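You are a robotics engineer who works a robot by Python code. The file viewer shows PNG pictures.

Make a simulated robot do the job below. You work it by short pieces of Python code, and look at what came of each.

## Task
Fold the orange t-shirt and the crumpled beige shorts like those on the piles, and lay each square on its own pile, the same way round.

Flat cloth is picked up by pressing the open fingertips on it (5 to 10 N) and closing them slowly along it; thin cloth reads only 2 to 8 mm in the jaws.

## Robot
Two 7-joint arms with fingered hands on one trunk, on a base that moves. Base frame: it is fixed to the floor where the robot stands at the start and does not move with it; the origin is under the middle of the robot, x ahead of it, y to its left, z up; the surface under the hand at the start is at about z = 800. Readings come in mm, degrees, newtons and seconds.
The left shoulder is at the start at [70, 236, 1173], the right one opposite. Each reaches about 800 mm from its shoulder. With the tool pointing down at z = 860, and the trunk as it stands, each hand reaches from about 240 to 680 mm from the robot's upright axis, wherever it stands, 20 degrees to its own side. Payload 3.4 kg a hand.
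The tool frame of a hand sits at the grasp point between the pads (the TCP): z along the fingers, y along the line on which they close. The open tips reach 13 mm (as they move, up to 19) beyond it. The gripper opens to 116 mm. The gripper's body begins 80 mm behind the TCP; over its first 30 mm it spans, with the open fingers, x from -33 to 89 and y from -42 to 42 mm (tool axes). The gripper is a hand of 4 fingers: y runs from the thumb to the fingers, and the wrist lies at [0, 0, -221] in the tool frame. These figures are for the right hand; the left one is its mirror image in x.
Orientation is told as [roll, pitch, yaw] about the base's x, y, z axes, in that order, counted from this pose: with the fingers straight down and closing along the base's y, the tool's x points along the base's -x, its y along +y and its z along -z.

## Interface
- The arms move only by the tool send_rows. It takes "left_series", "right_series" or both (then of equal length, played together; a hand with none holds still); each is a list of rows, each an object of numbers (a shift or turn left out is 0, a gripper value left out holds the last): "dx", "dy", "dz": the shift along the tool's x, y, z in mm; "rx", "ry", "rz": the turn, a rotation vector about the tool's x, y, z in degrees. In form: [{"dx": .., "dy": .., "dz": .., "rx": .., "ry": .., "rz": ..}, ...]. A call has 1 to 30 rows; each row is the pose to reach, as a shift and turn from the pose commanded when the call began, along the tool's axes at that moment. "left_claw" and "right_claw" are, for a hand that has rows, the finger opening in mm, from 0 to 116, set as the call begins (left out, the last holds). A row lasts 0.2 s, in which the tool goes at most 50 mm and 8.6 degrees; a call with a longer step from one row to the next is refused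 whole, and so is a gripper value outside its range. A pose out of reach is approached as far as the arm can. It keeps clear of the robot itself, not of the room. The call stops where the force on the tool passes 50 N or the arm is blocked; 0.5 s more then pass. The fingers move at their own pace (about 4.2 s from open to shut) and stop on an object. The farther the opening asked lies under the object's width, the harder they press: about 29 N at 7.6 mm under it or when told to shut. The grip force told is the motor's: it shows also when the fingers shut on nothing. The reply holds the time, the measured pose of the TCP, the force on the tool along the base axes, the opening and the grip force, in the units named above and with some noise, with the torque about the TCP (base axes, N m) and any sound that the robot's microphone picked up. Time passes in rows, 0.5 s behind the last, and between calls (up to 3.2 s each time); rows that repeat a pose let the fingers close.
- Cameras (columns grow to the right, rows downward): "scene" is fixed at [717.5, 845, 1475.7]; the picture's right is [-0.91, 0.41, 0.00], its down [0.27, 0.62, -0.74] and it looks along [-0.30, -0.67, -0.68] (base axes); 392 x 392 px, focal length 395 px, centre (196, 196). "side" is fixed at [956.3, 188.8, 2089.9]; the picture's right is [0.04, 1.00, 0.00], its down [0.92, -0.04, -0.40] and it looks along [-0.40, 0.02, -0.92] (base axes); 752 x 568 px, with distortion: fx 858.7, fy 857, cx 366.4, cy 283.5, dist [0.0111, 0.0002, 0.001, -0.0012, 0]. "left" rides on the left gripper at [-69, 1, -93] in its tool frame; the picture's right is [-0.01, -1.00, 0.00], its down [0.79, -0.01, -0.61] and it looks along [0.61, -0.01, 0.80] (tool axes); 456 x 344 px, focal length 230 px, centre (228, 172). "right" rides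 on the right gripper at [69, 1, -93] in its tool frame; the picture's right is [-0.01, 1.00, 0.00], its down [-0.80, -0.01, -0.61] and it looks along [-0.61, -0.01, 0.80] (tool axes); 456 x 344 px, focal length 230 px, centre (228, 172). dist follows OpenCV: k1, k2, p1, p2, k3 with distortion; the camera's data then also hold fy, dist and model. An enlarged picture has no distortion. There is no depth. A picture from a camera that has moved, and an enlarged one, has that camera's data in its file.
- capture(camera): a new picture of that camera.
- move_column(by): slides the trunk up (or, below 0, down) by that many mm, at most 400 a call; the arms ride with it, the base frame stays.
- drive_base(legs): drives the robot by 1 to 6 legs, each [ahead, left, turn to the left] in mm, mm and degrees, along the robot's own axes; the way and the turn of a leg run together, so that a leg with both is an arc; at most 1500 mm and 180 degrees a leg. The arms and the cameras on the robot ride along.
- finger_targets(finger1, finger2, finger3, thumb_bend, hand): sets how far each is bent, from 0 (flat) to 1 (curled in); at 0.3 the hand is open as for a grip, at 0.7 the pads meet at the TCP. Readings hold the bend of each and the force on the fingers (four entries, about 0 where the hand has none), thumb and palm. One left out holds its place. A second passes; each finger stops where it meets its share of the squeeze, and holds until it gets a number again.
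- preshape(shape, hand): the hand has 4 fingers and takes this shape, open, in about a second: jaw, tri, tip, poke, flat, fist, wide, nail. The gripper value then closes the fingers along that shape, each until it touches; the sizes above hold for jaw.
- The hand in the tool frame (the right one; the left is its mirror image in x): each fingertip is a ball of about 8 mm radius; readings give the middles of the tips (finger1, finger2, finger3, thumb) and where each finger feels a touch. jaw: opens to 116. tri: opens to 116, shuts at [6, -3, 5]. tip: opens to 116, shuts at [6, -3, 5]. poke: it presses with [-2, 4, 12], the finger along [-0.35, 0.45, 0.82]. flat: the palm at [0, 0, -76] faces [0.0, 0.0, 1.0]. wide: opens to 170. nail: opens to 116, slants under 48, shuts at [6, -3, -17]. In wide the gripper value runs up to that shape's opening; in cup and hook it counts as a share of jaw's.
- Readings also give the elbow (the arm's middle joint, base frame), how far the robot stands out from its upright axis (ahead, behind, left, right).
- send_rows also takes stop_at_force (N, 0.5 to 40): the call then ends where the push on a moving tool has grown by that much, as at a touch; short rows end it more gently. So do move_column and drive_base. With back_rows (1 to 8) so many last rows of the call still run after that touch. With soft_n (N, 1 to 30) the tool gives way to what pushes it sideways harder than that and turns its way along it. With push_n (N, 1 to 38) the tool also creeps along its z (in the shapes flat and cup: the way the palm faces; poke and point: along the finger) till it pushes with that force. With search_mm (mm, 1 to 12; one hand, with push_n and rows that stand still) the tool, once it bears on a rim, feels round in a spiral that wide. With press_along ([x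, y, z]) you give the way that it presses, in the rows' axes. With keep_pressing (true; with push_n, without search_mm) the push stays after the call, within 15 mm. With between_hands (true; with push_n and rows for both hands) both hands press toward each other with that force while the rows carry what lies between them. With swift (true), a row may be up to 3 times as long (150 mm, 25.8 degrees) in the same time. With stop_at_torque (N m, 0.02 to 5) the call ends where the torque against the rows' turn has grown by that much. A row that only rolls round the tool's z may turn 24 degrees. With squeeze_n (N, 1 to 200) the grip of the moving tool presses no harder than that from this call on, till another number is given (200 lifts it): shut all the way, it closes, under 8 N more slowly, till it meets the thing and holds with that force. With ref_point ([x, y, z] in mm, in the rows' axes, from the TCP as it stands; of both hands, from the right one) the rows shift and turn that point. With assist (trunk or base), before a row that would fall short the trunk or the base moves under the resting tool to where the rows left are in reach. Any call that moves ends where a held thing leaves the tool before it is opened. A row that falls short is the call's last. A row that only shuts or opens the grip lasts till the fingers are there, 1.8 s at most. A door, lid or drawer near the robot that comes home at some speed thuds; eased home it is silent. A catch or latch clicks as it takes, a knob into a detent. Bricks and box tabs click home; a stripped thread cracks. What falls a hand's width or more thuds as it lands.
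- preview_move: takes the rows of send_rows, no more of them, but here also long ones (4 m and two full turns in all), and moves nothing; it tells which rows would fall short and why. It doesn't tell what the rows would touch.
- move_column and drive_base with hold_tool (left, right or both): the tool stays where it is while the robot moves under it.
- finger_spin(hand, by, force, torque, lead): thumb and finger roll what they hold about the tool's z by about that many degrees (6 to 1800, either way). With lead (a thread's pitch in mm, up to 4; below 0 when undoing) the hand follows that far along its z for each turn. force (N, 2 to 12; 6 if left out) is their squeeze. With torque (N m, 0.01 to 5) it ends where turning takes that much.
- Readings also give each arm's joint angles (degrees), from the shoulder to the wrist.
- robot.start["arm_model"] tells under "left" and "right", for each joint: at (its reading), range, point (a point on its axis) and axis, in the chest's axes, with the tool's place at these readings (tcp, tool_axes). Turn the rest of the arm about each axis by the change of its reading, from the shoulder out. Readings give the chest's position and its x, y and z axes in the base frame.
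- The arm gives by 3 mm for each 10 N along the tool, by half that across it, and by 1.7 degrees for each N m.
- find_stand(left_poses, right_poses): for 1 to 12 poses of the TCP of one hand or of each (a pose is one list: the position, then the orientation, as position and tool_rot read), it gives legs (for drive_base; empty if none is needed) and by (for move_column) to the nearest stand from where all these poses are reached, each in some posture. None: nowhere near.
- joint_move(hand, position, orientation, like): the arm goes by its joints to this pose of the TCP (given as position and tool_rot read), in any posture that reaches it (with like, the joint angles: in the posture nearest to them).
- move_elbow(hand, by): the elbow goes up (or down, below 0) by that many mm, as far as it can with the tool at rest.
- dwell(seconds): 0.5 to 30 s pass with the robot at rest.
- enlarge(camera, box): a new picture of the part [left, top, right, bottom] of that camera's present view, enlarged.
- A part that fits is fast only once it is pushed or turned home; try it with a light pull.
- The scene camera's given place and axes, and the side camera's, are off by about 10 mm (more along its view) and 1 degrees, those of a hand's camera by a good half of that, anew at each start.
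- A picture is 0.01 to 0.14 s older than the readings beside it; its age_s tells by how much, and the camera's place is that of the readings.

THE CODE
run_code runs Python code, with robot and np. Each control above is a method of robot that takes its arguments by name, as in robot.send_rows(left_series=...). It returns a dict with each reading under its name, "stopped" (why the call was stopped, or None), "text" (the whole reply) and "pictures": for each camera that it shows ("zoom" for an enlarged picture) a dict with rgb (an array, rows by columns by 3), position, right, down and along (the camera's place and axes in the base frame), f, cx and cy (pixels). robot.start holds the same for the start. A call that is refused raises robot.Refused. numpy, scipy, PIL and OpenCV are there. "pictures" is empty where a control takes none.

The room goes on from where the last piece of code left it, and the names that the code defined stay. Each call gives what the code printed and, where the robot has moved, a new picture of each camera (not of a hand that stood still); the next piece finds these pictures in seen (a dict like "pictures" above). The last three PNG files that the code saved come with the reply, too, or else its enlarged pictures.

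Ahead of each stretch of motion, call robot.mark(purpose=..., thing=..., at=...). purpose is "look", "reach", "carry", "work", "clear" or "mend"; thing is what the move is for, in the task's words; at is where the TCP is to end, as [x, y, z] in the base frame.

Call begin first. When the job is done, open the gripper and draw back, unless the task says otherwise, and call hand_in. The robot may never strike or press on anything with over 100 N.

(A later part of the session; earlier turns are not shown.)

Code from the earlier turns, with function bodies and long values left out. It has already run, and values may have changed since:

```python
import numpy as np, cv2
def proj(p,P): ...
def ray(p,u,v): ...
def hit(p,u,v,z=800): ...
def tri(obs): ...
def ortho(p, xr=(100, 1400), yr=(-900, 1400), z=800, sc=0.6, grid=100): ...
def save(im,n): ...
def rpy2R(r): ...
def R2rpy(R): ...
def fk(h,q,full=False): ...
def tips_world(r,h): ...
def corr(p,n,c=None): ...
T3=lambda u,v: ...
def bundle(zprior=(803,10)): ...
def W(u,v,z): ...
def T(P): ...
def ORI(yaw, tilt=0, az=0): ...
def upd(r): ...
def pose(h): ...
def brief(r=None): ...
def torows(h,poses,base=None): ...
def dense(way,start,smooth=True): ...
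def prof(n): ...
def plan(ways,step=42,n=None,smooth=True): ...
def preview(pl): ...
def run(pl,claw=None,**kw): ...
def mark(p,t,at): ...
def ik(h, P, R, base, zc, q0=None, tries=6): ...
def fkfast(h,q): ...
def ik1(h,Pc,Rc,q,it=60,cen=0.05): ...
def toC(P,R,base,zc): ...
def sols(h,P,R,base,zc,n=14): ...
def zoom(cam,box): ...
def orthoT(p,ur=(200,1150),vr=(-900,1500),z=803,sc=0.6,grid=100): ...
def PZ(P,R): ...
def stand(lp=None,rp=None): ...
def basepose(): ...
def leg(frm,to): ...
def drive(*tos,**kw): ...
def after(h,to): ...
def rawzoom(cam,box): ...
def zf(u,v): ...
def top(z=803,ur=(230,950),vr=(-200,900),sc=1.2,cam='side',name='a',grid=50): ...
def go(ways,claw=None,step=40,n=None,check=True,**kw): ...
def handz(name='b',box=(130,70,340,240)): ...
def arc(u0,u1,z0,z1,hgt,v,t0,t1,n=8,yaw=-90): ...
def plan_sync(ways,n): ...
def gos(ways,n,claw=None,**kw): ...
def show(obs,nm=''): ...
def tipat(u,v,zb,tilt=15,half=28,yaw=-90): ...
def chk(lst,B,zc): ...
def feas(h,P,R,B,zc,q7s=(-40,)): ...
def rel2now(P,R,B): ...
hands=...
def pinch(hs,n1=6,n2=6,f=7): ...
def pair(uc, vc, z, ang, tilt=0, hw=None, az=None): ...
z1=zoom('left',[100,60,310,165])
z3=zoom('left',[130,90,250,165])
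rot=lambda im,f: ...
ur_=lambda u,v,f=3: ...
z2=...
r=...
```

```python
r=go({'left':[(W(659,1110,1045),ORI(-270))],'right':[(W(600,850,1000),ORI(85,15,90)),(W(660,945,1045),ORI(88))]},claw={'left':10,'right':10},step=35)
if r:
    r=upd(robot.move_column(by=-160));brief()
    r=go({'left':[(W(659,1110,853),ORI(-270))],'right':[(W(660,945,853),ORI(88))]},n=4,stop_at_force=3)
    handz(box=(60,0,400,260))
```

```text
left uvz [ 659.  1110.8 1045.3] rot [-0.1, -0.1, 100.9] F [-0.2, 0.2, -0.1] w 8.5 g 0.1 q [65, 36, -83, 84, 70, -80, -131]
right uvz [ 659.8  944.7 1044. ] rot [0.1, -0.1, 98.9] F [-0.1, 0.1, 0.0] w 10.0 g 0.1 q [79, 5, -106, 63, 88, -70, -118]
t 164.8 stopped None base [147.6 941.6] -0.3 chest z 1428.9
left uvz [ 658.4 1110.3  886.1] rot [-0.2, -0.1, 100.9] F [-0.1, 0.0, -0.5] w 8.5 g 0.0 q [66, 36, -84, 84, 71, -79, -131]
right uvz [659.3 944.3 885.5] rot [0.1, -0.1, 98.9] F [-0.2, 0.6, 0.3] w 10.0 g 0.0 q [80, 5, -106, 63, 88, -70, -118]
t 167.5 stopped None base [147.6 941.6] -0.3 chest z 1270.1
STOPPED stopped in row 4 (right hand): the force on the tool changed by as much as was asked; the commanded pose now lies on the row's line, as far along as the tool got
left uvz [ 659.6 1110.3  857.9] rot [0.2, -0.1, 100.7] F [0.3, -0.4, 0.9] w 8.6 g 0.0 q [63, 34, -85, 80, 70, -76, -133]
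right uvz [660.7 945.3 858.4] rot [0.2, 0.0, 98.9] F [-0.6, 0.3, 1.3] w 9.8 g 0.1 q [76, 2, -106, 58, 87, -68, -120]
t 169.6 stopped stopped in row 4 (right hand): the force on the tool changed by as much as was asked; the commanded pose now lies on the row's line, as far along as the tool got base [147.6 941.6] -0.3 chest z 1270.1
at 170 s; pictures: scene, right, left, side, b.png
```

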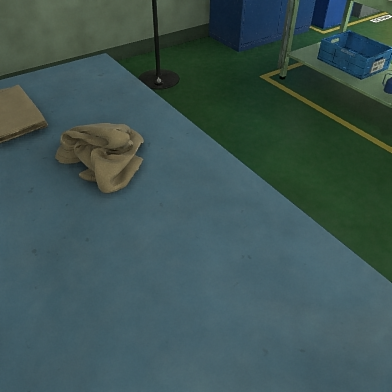

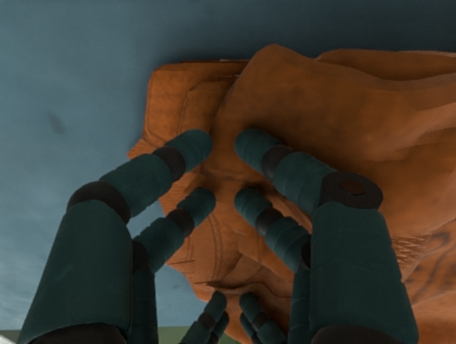

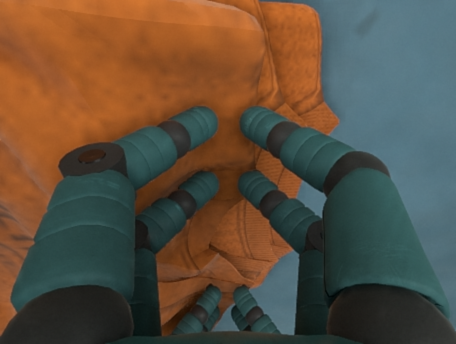

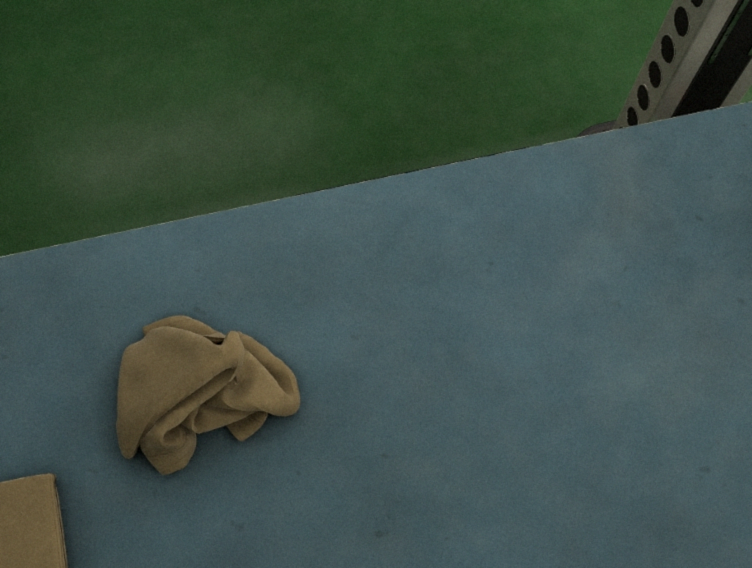

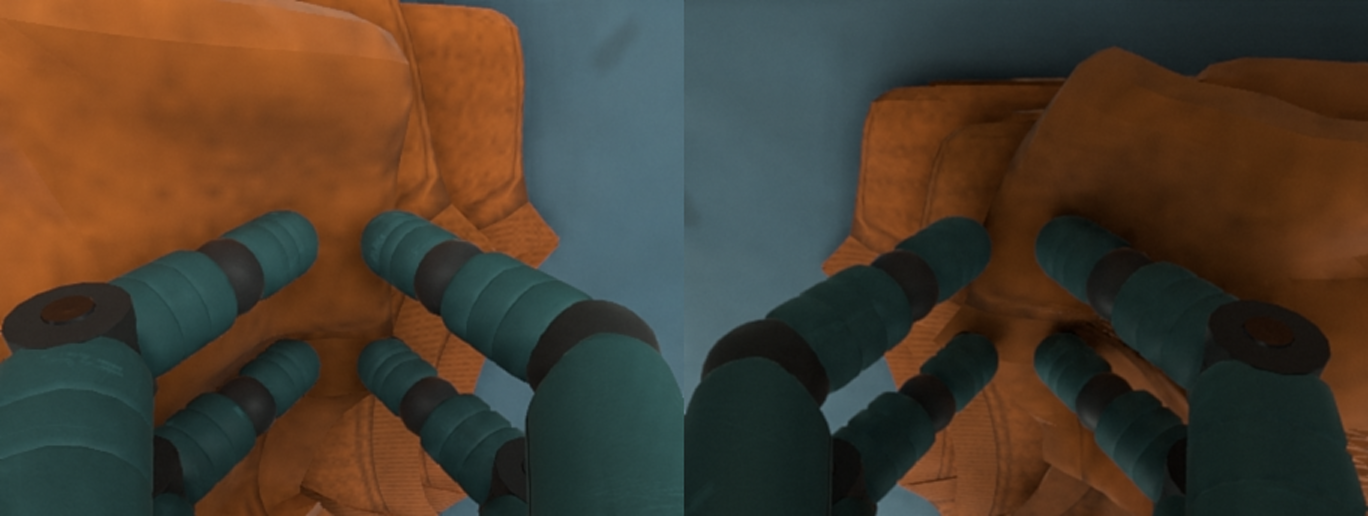

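```python
mark('mend','orange t-shirt',W(690,1118,856))
r=go({'left':[(W(664,1111,856),ORI(-270)),(W(689,1118,855.5),ORI(-270))],'right':[(W(665,945,856.5),ORI(88)),(W(692,941,856),ORI(88))]},n=7)
handz(box=(60,0,400,260))
```

```text
left uvz [ 687.1 1117.7  856.1] rot [0.3, -0.2, 100.8] F [-2.4, -1.3, 3.1] w 8.9 g 0.0 q [64, 30, -84, 69, 71, -76, -139]
right uvz [690.8 940.8 856.5] rot [-0.1, 0.2, 98.4] F [-1.9, 0.1, 2.6] w 9.6 g 0.0 q [74, -3, -104, 43, 88, -69, -129]
t 171.6 stopped None base [147.6 941.6] -0.3 chest z 1270.1
at 172 s; pictures: scene, right, left, side, b.png
```

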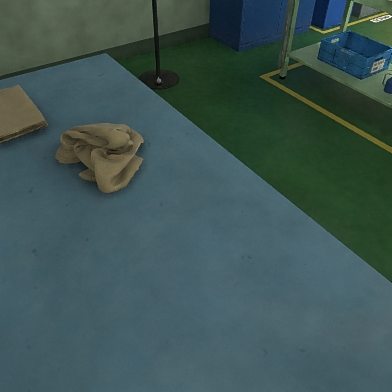

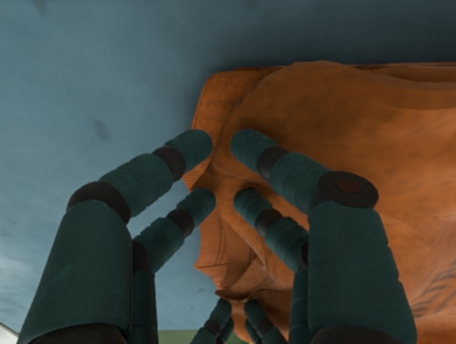

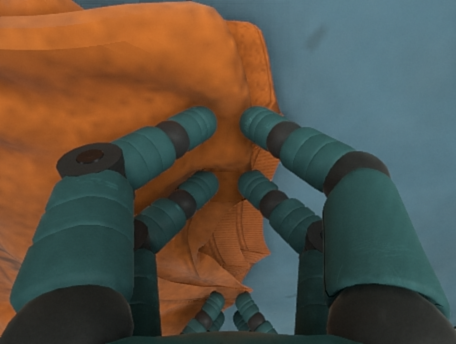

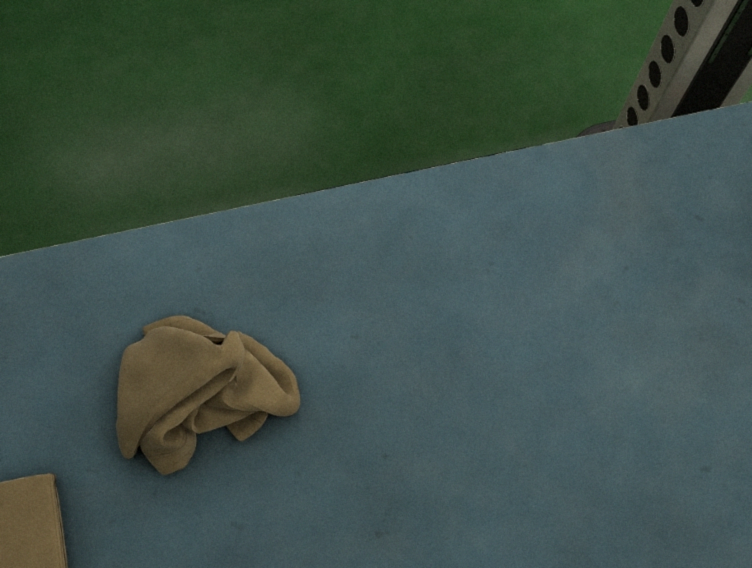

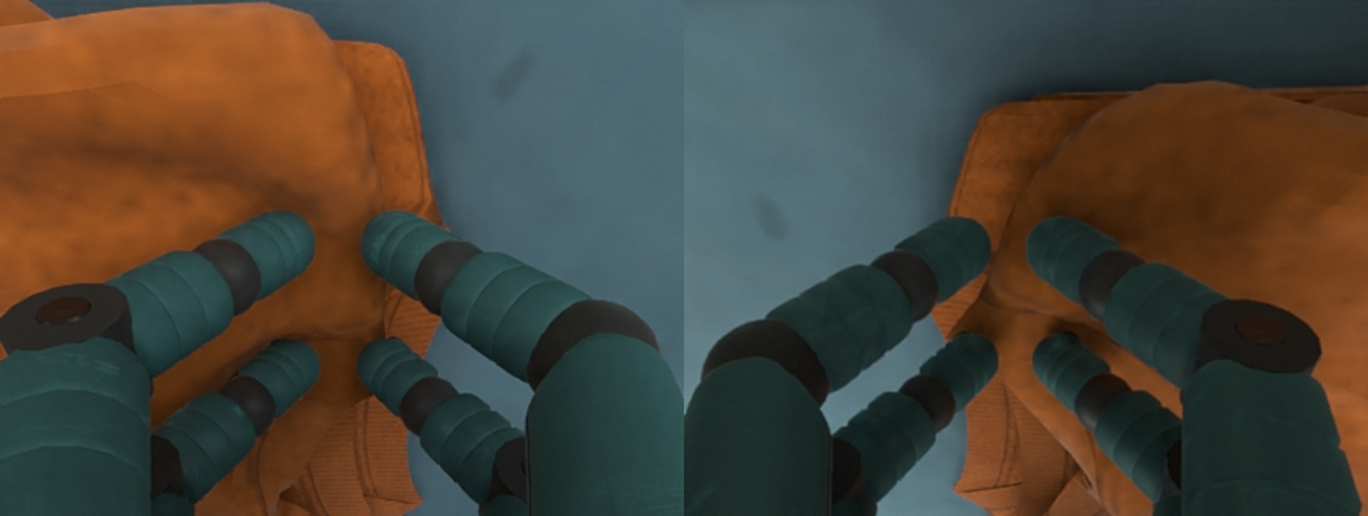

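```python
mark('mend','pile of t-shirts',W(315,1115,833))
r=go({'left':[(W(685,1118,900),ORI(-265)),(W(560,1118,985),ORI(-215)),(W(440,1118,1000),ORI(-180))],'right':[(W(688,941,900),ORI(84)),(W(560,945,985),ORI(35)),(W(440,950,1000),ORI(0))]},claw={'left':40,'right':40},step=36)
if r:
    hands((330,780),(840,1240),850,1.8,'a')
    pl=plan({'left':[(W(340,1118,920),ORI(-180)),(W(315,1118,833),ORI(-180)),(W(352,1118,833),ORI(-180))],'right':[(W(340,950,920),ORI(0)),(W(315,950,833),ORI(0)),(W(352,950,833),ORI(0))]})
    r=preview(pl)
```

```text
NOT RUN: left hand would fall short: row 16 (row 16: joint 4 at its end (1 is at the shoulder); short by 4.0 mm and 1.0 degrees; the last pose is in reach with the trunk moved by 50.0 mm; with assist the robot looks for a place from which the rows are in reach)
at 172 s; pictures: scene, side
```

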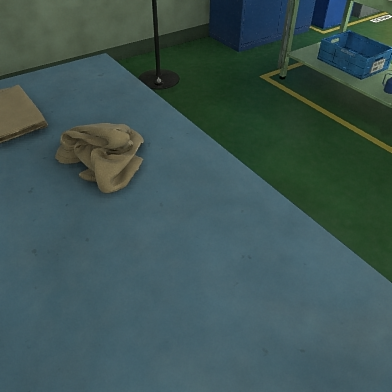

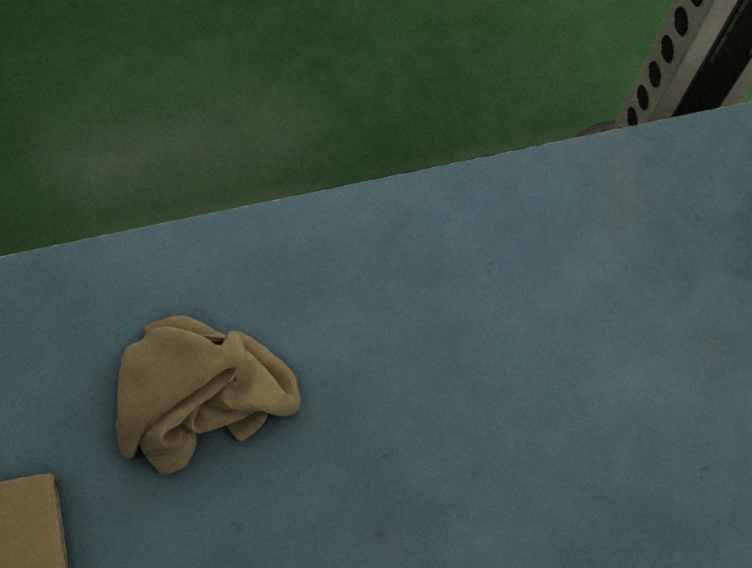

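```python
mark('mend','pile of t-shirts',W(315,1115,833))
r=go({'left':[(W(685,1118,900),ORI(-265)),(W(620,1118,975),ORI(-220)),(W(560,1118,990),ORI(-180))],'right':[(W(688,941,900),ORI(84)),(W(620,945,975),ORI(40)),(W(560,950,990),ORI(0))]},claw={'left':60,'right':60},step=36)
if r:
    r=drive((-70,941,0));brief()
    hands((300,780),(840,1240),845,1.8,'a')
    z1=zoom('left',[60,0,400,260]);z2=zoom('right',[60,0,400,260]);save(np.hstack([rot(z1['rgb'],1.6),rot(z2['rgb'],1.6)]),'b')
```

```text
left uvz [ 560.5 1119.5  988.1] rot [0.3, 0.2, -169.4] F [-0.1, 0.2, 0.0] w 59.4 g 0.0 q [64, 52, -72, 118, 74, -94, -27]
right uvz [560.7 949.3 988.9] rot [0.3, -0.1, 10.9] F [0.1, 0.2, 0.1] w 60.2 g 0.2 q [91, 16, -102, 99, 89, -78, -8]
t 175.5 stopped None base [147.6 941.6] -0.3 chest z 1270.6
left uvz [ 338.5 1120.4  989.2] rot [0.3, 0.4, -169.1] F [0.1, -0.1, -0.4] w 59.4 g 0.1 q [64, 52, -72, 118, 74, -94, -27]
right uvz [339.  950.3 989.3] rot [0.3, -0.2, 11.3] F [0.0, 0.2, -0.4] w 60.2 g 0.0 q [91, 16, -102, 99, 89, -78, -7]
t 177.6 stopped None base [-69.5 941.5] 0.2 chest z 1270.7
at 178 s; pictures: scene, right, left, side, a.png, b.png
```

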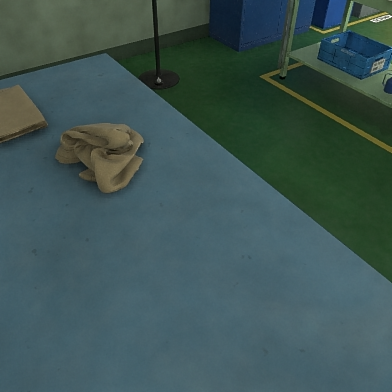

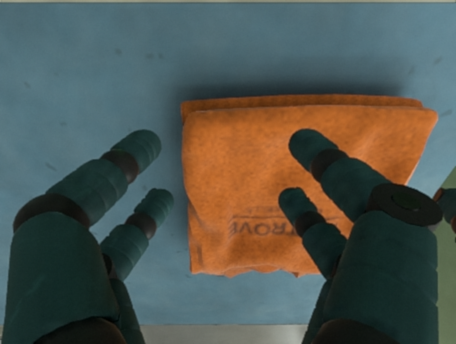

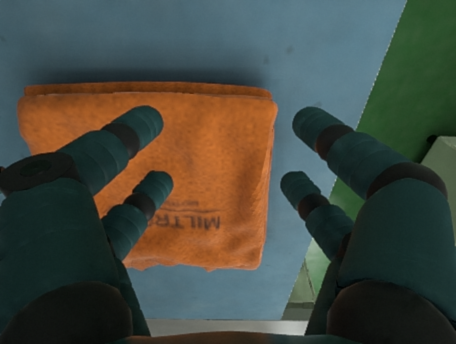

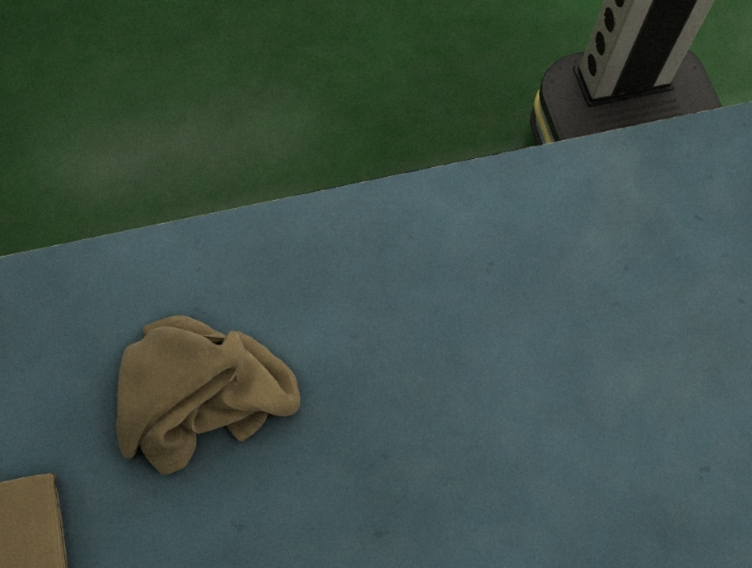

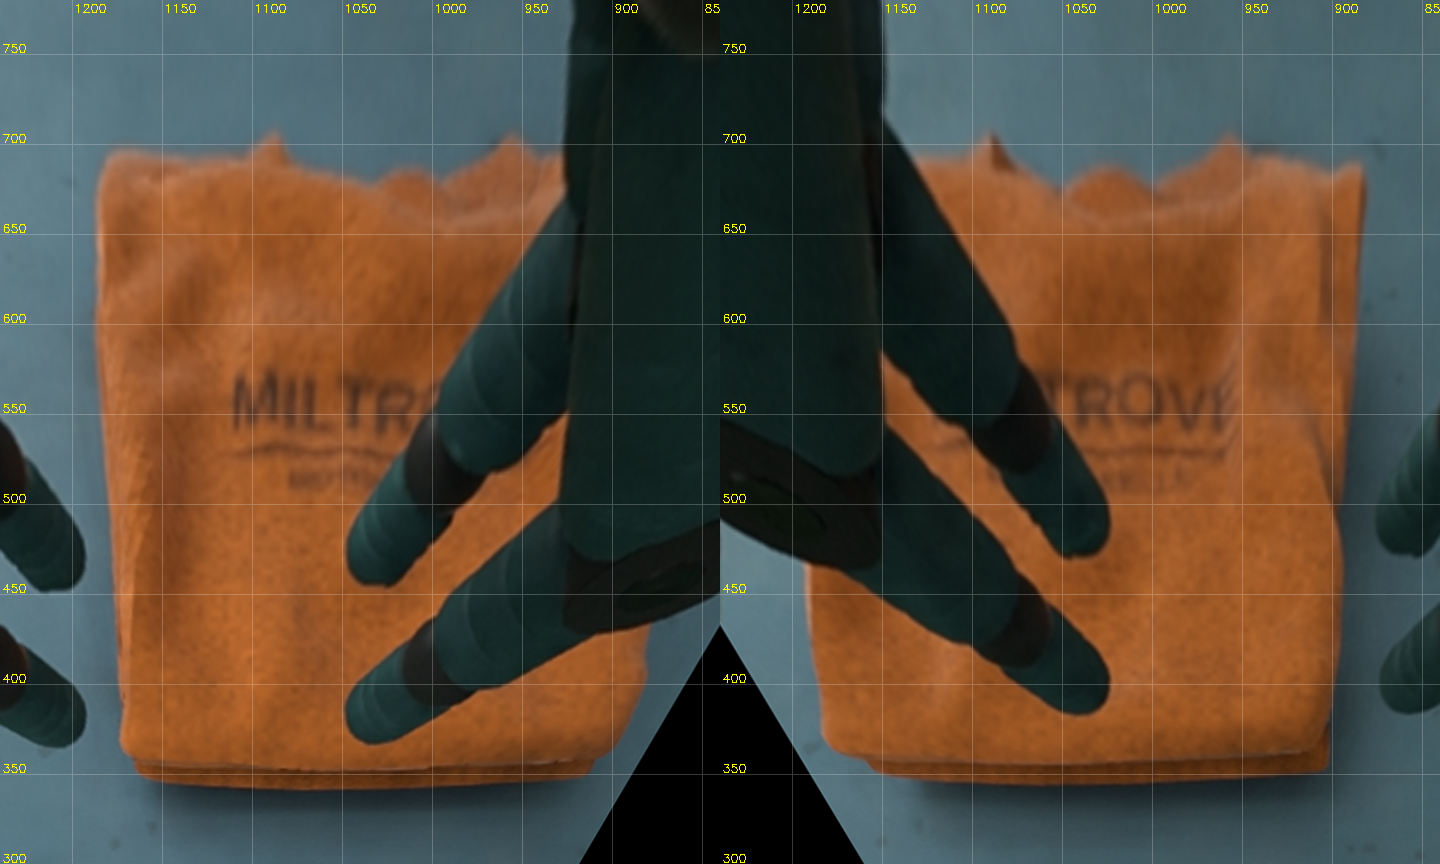

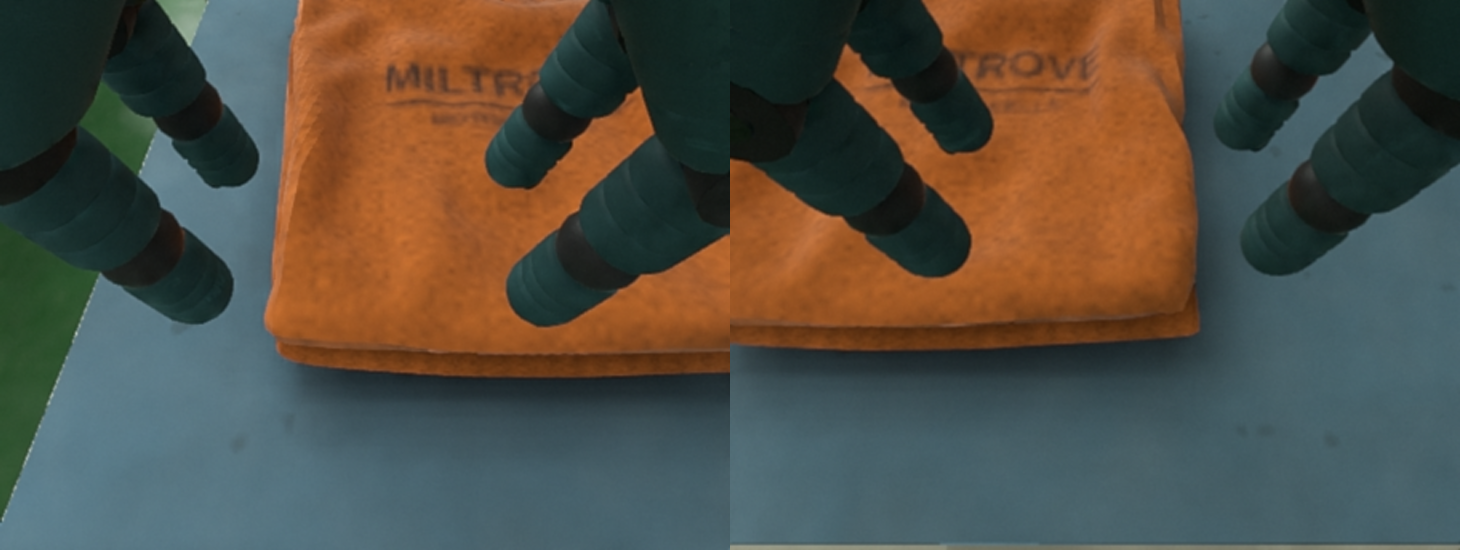

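```python
mark('mend','pile of t-shirts',W(352,1110,833))
r=go({'left':[(W(308,1112,890),ORI(-180)),(W(305,1110,833),ORI(-180))],'right':[(W(308,955,890),ORI(0)),(W(305,957,833),ORI(0))]},claw={'left':30,'right':30},step=32)
if r:
    r=go({'left':[(W(352,1110,833),ORI(-180))],'right':[(W(352,957,833),ORI(0))]},n=8)
    r=go({'left':[(W(325,1110,850),ORI(-180)),(W(330,1110,1000),ORI(-180))],'right':[(W(325,957,850),ORI(0)),(W(330,957,1000),ORI(0))]},claw={'left':100,'right':100},step=32) if not r['stopped'] else r
    hands((300,780),(840,1240),845,1.8,'a')
    z1=zoom('left',[0,40,340,300]);z2=zoom('right',[110,40,450,300]);save(np.hstack([rot(z1['rgb'],1.6),rot(z2['rgb'],1.6)]),'b')
```

```text
left uvz [ 305.7 1110.4  832.3] rot [0.0, -0.3, -169.1] F [0.4, 0.2, 0.3] w 29.8 g 0.1 q [48, 48, -83, 110, 56, -77, -26]
right uvz [306.2 956.8 832.1] rot [-0.1, 0.2, 10.7] F [-0.1, 0.0, 0.0] w 30.2 g 0.1 q [75, 10, -113, 90, 74, -65, -3]
t 179.5 stopped None base [-69.6 941.4] 0.2 chest z 1270.8
left uvz [ 352.3 1109.9  833.6] rot [-0.1, 0.2, -169.6] F [-1.2, 0.0, -1.0] w 30.4 g 0.0 q [51, 43, -81, 100, 58, -78, -32]
right uvz [351.9 957.  833.9] rot [0.0, 0.2, 10.8] F [-1.0, 0.0, -0.3] w 30.4 g 0.1 q [76, 8, -112, 80, 79, -65, -12]
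t 181.6 stopped None base [-69.6 941.4] 0.2 chest z 1270.4
left uvz [ 330.  1109.8  999.6] rot [0.2, -0.1, -169.1] F [-0.2, -0.3, -0.7] w 99.6 g 0.1 q [64, 51, -71, 120, 75, -97, -24]
right uvz [329.1 957.1 999.6] rot [0.1, -0.5, 10.8] F [0.1, 0.2, -0.4] w 101.0 g 0.0 q [92, 16, -100, 101, 89, -80, -4]
t 183.7 stopped None base [-69.6 941.4] 0.2 chest z 1269.9
at 184 s; pictures: scene, right, left, side, a.png, b.png
```

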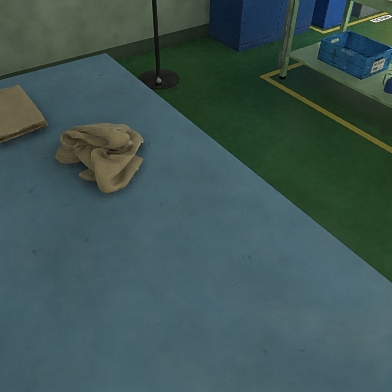

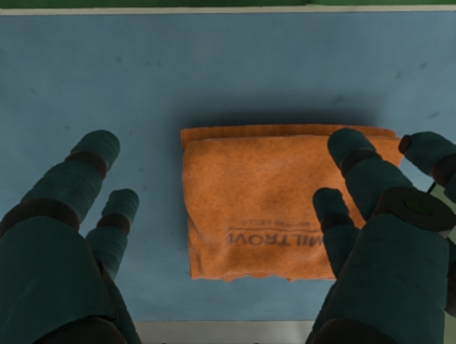

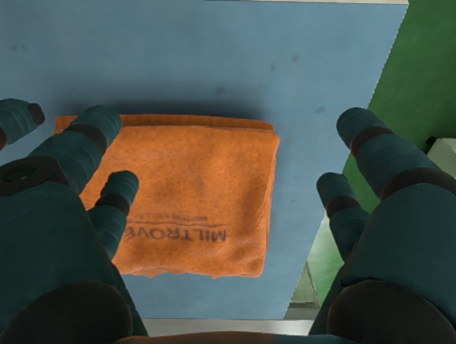

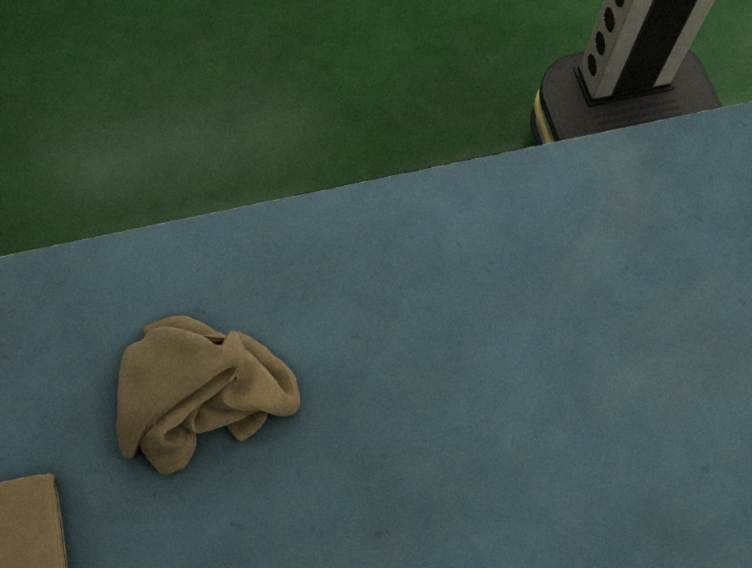

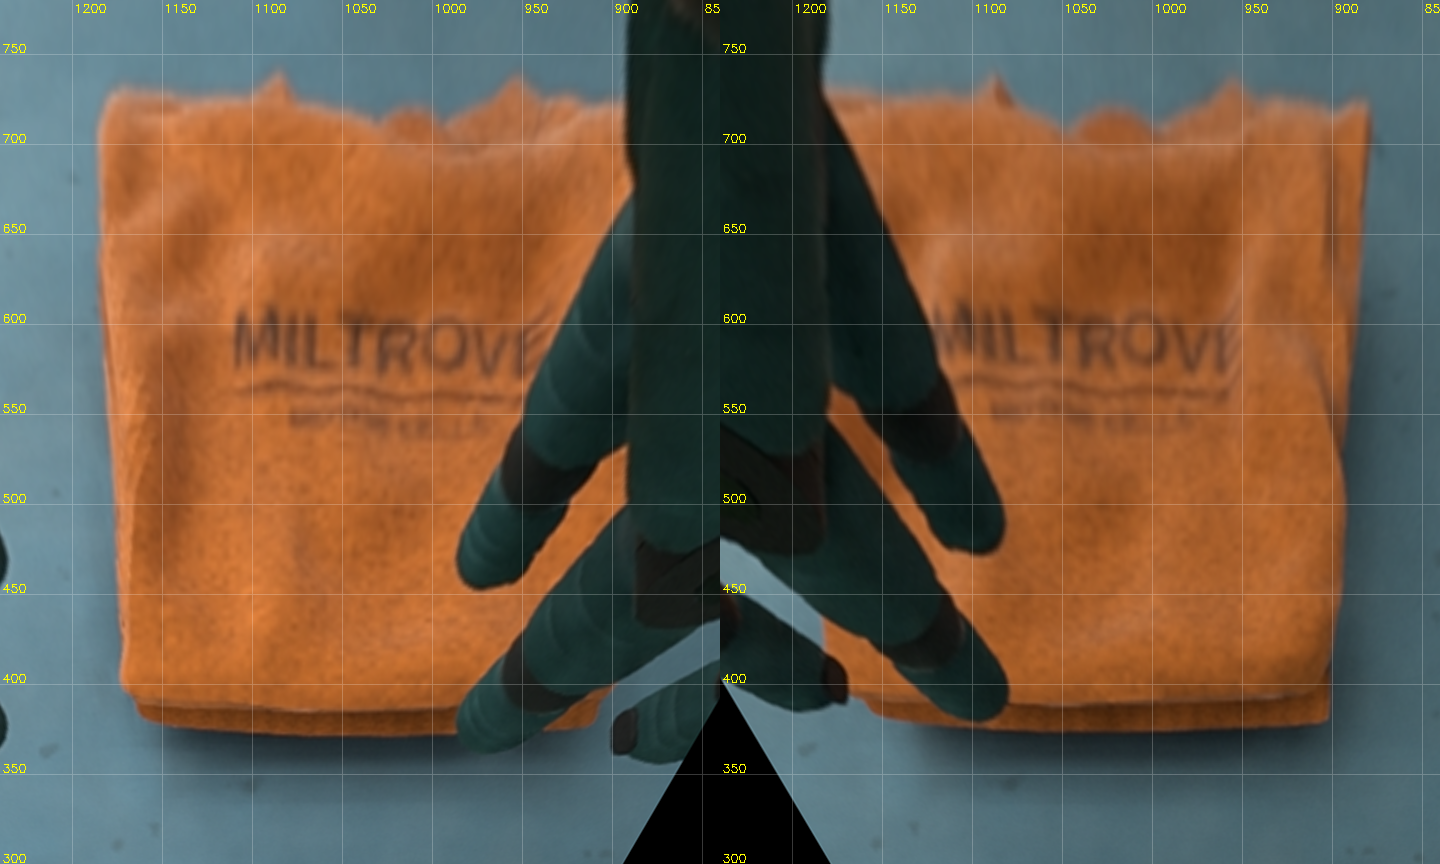

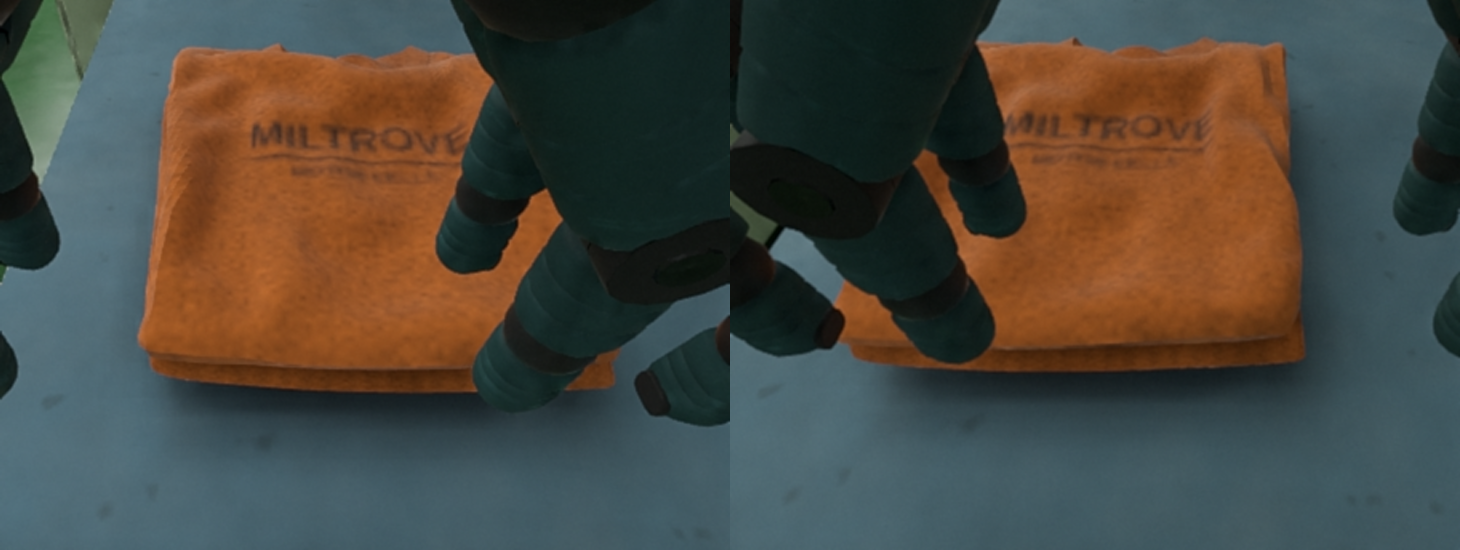

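```python
B5=(130,-150,0)
mark('reach','beige shorts',W(680,-550,1100))
r=go({'left':[rel2now(W(470,100,1030),ORI(-235),B5)],'right':[rel2now(W(680,-545,1100),ORI(0),B5)]},claw={'left':116,'right':116})
if r:
    r=drive(B5);brief()
    RP=corr(robot.capture(camera='right')['pictures']['right'],'right')
    zp=zoom('right',[100,10,356,215]);save(rot(zp['rgb'],3),'a')
    save(orthoT(RP,(600,1050),(-780,-320),825,2,50),'b')
```

```text
left uvz [ 269.8 1193.1 1030. ] rot [-0.1, 0.1, 135.9] F [0.3, 0.0, -0.4] w 115.6 g 0.0 q [65, 76, -68, 137, 84, -92, -86]
right uvz [ 480.   548.1 1099.8] rot [0.1, 0.4, 10.8] F [-0.3, 0.2, -0.5] w 116.0 g 0.1 q [102, 55, -99, 70, 96, -93, -75]
t 187.6 stopped None base [-69.6 941.4] 0.2 chest z 1270.8
left uvz [ 470.8  104.4 1029.8] rot [-0.1, 0.0, 135.2] F [0.3, 0.1, -0.3] w 115.6 g 0.2 q [65, 76, -68, 137, 84, -92, -86]
right uvz [ 673.2 -543.2 1099.7] rot [0.1, 0.4, 10.1] F [-0.2, 0.3, -0.1] w 116.0 g 0.1 q [102, 55, -99, 70, 96, -93, -75]
t 193.7 stopped None base [ 127.6 -142.4] -0.8 chest z 1270.8
at 194 s; pictures: scene, right, left, side, a.png, b.png
```

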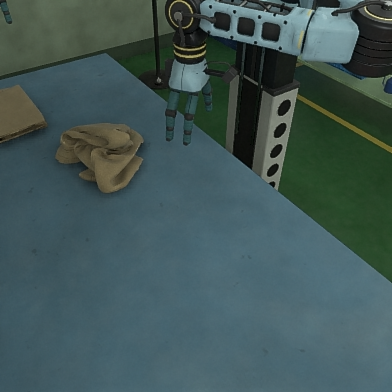

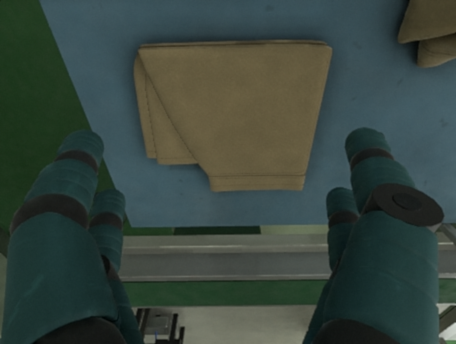

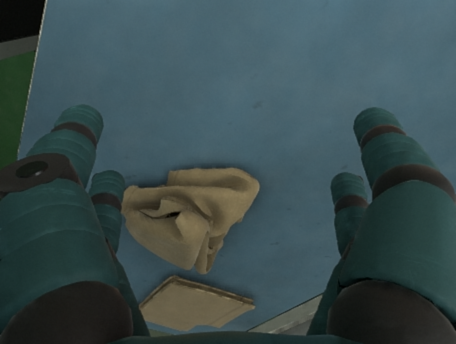

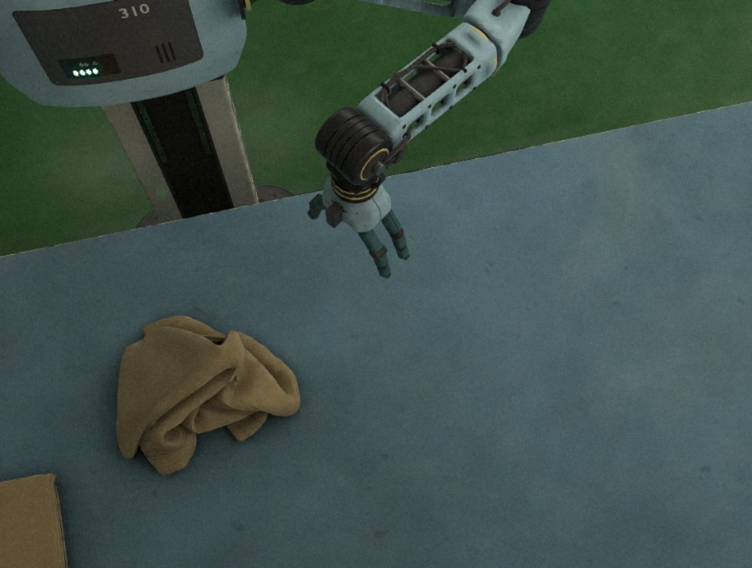

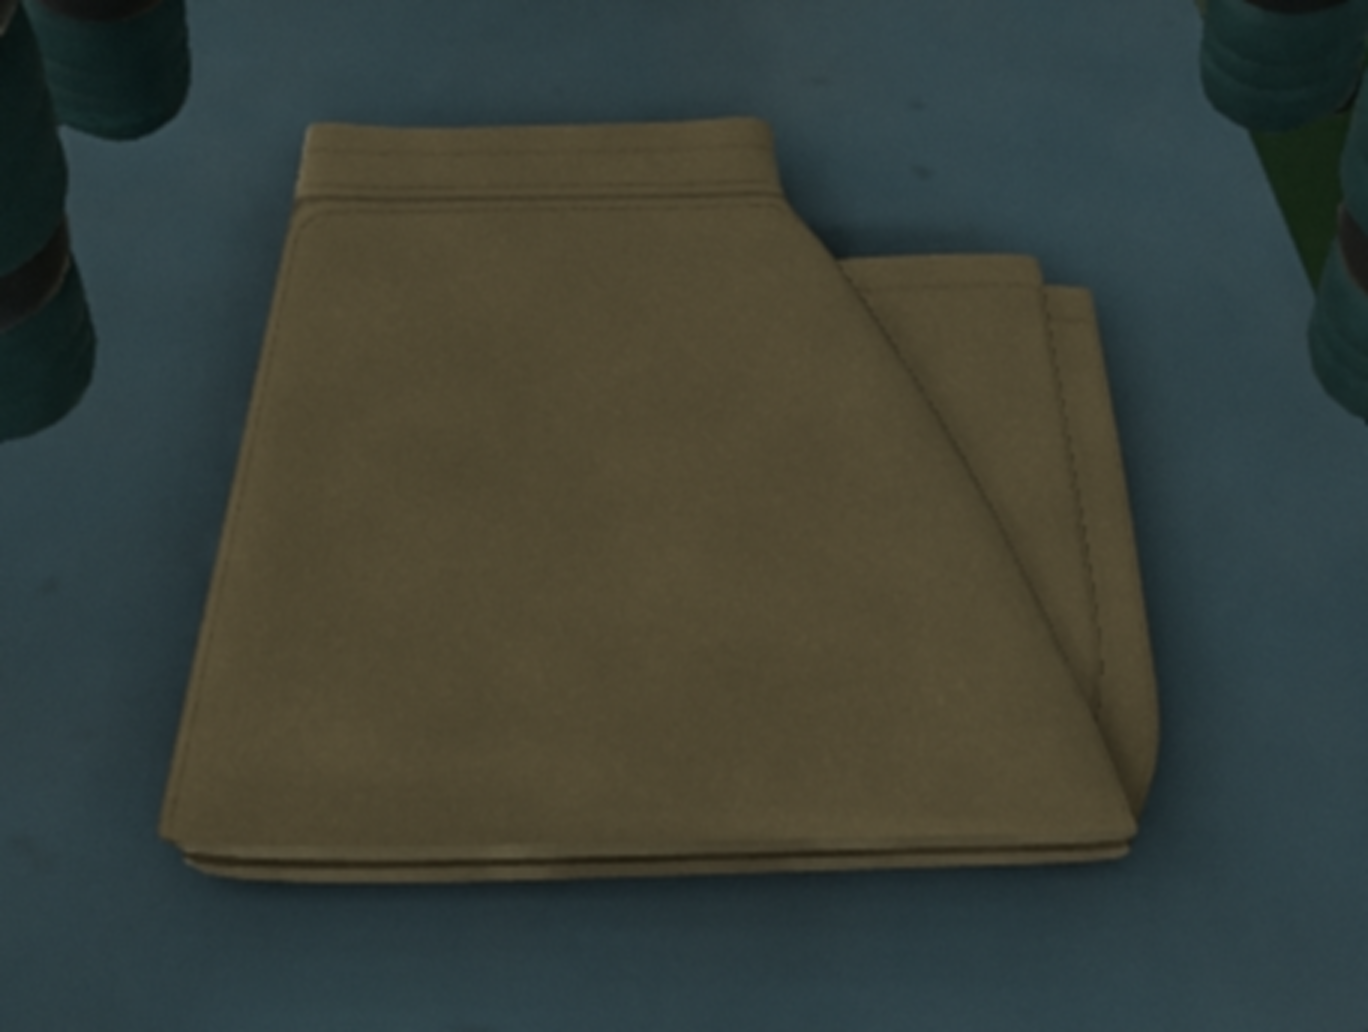

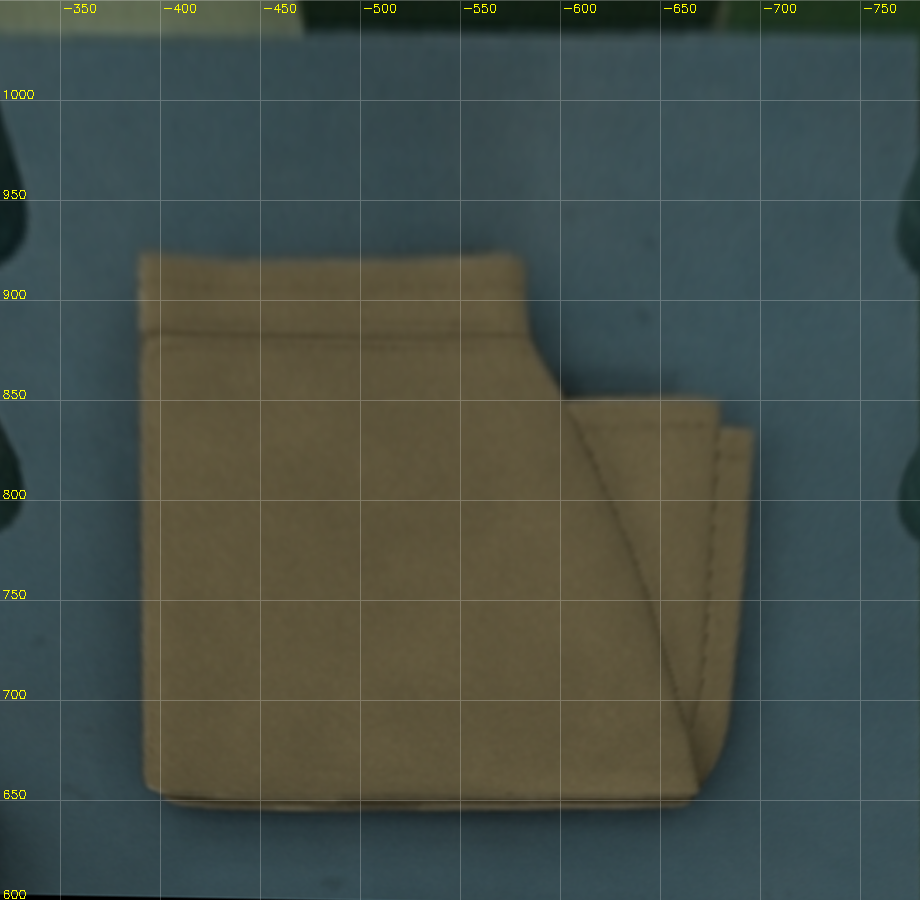

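```python
def enh(im,lo=None,hi=None):
    g=cv2.GaussianBlur(im,(0,0),0.8).astype(float)
    m=(im[...,0].astype(int)-im[...,2]>12)
    lo=np.percentile(g[m],1) if lo is None else lo;hi=np.percentile(g[m],99.7) if hi is None else hi
    return np.clip((g-lo*0.8)/(hi*1.03-lo*0.8)*255,0,255).astype(np.uint8)
def enhg(im):
    g=cv2.GaussianBlur(im.astype(np.float32).mean(2),(0,0),0.9);m=(im[...,0].astype(int)-im[...,2]>12)
    lo,hi=np.percentile(g[m],[0.5,99.8]);return np.repeat(np.clip((g-lo)/(hi-lo)*235+10,0,255).astype(np.uint8)[...,None],3,2)
za_=zoom('right',[235,115,335,195]);zb_=zoom('right',[130,115,235,195]);zc2=zoom('right',[235,35,340,115]);zd_=zoom('right',[128,35,233,115])
save(np.vstack([np.hstack([rot(enhg(za_['rgb']),1.5),rot(enhg(zb_['rgb']),1.5)]),np.hstack([rot(enhg(zc2['rgb']),1.5),rot(enhg(zd_['rgb']),1.5)])]),'a')
zl_=zoom('left',[130,262,262,340]);save(rot(enh(zl_['rgb']),3),'b')
zs_=zoom('scene',[0,80,66,146]);save(cv2.resize(enh(zs_['rgb']),None,fx=2.5,fy=2.5,interpolation=cv2.INTER_CUBIC),'c')
```

```text
at 194 s; pictures: a.png, b.png, c.png
```

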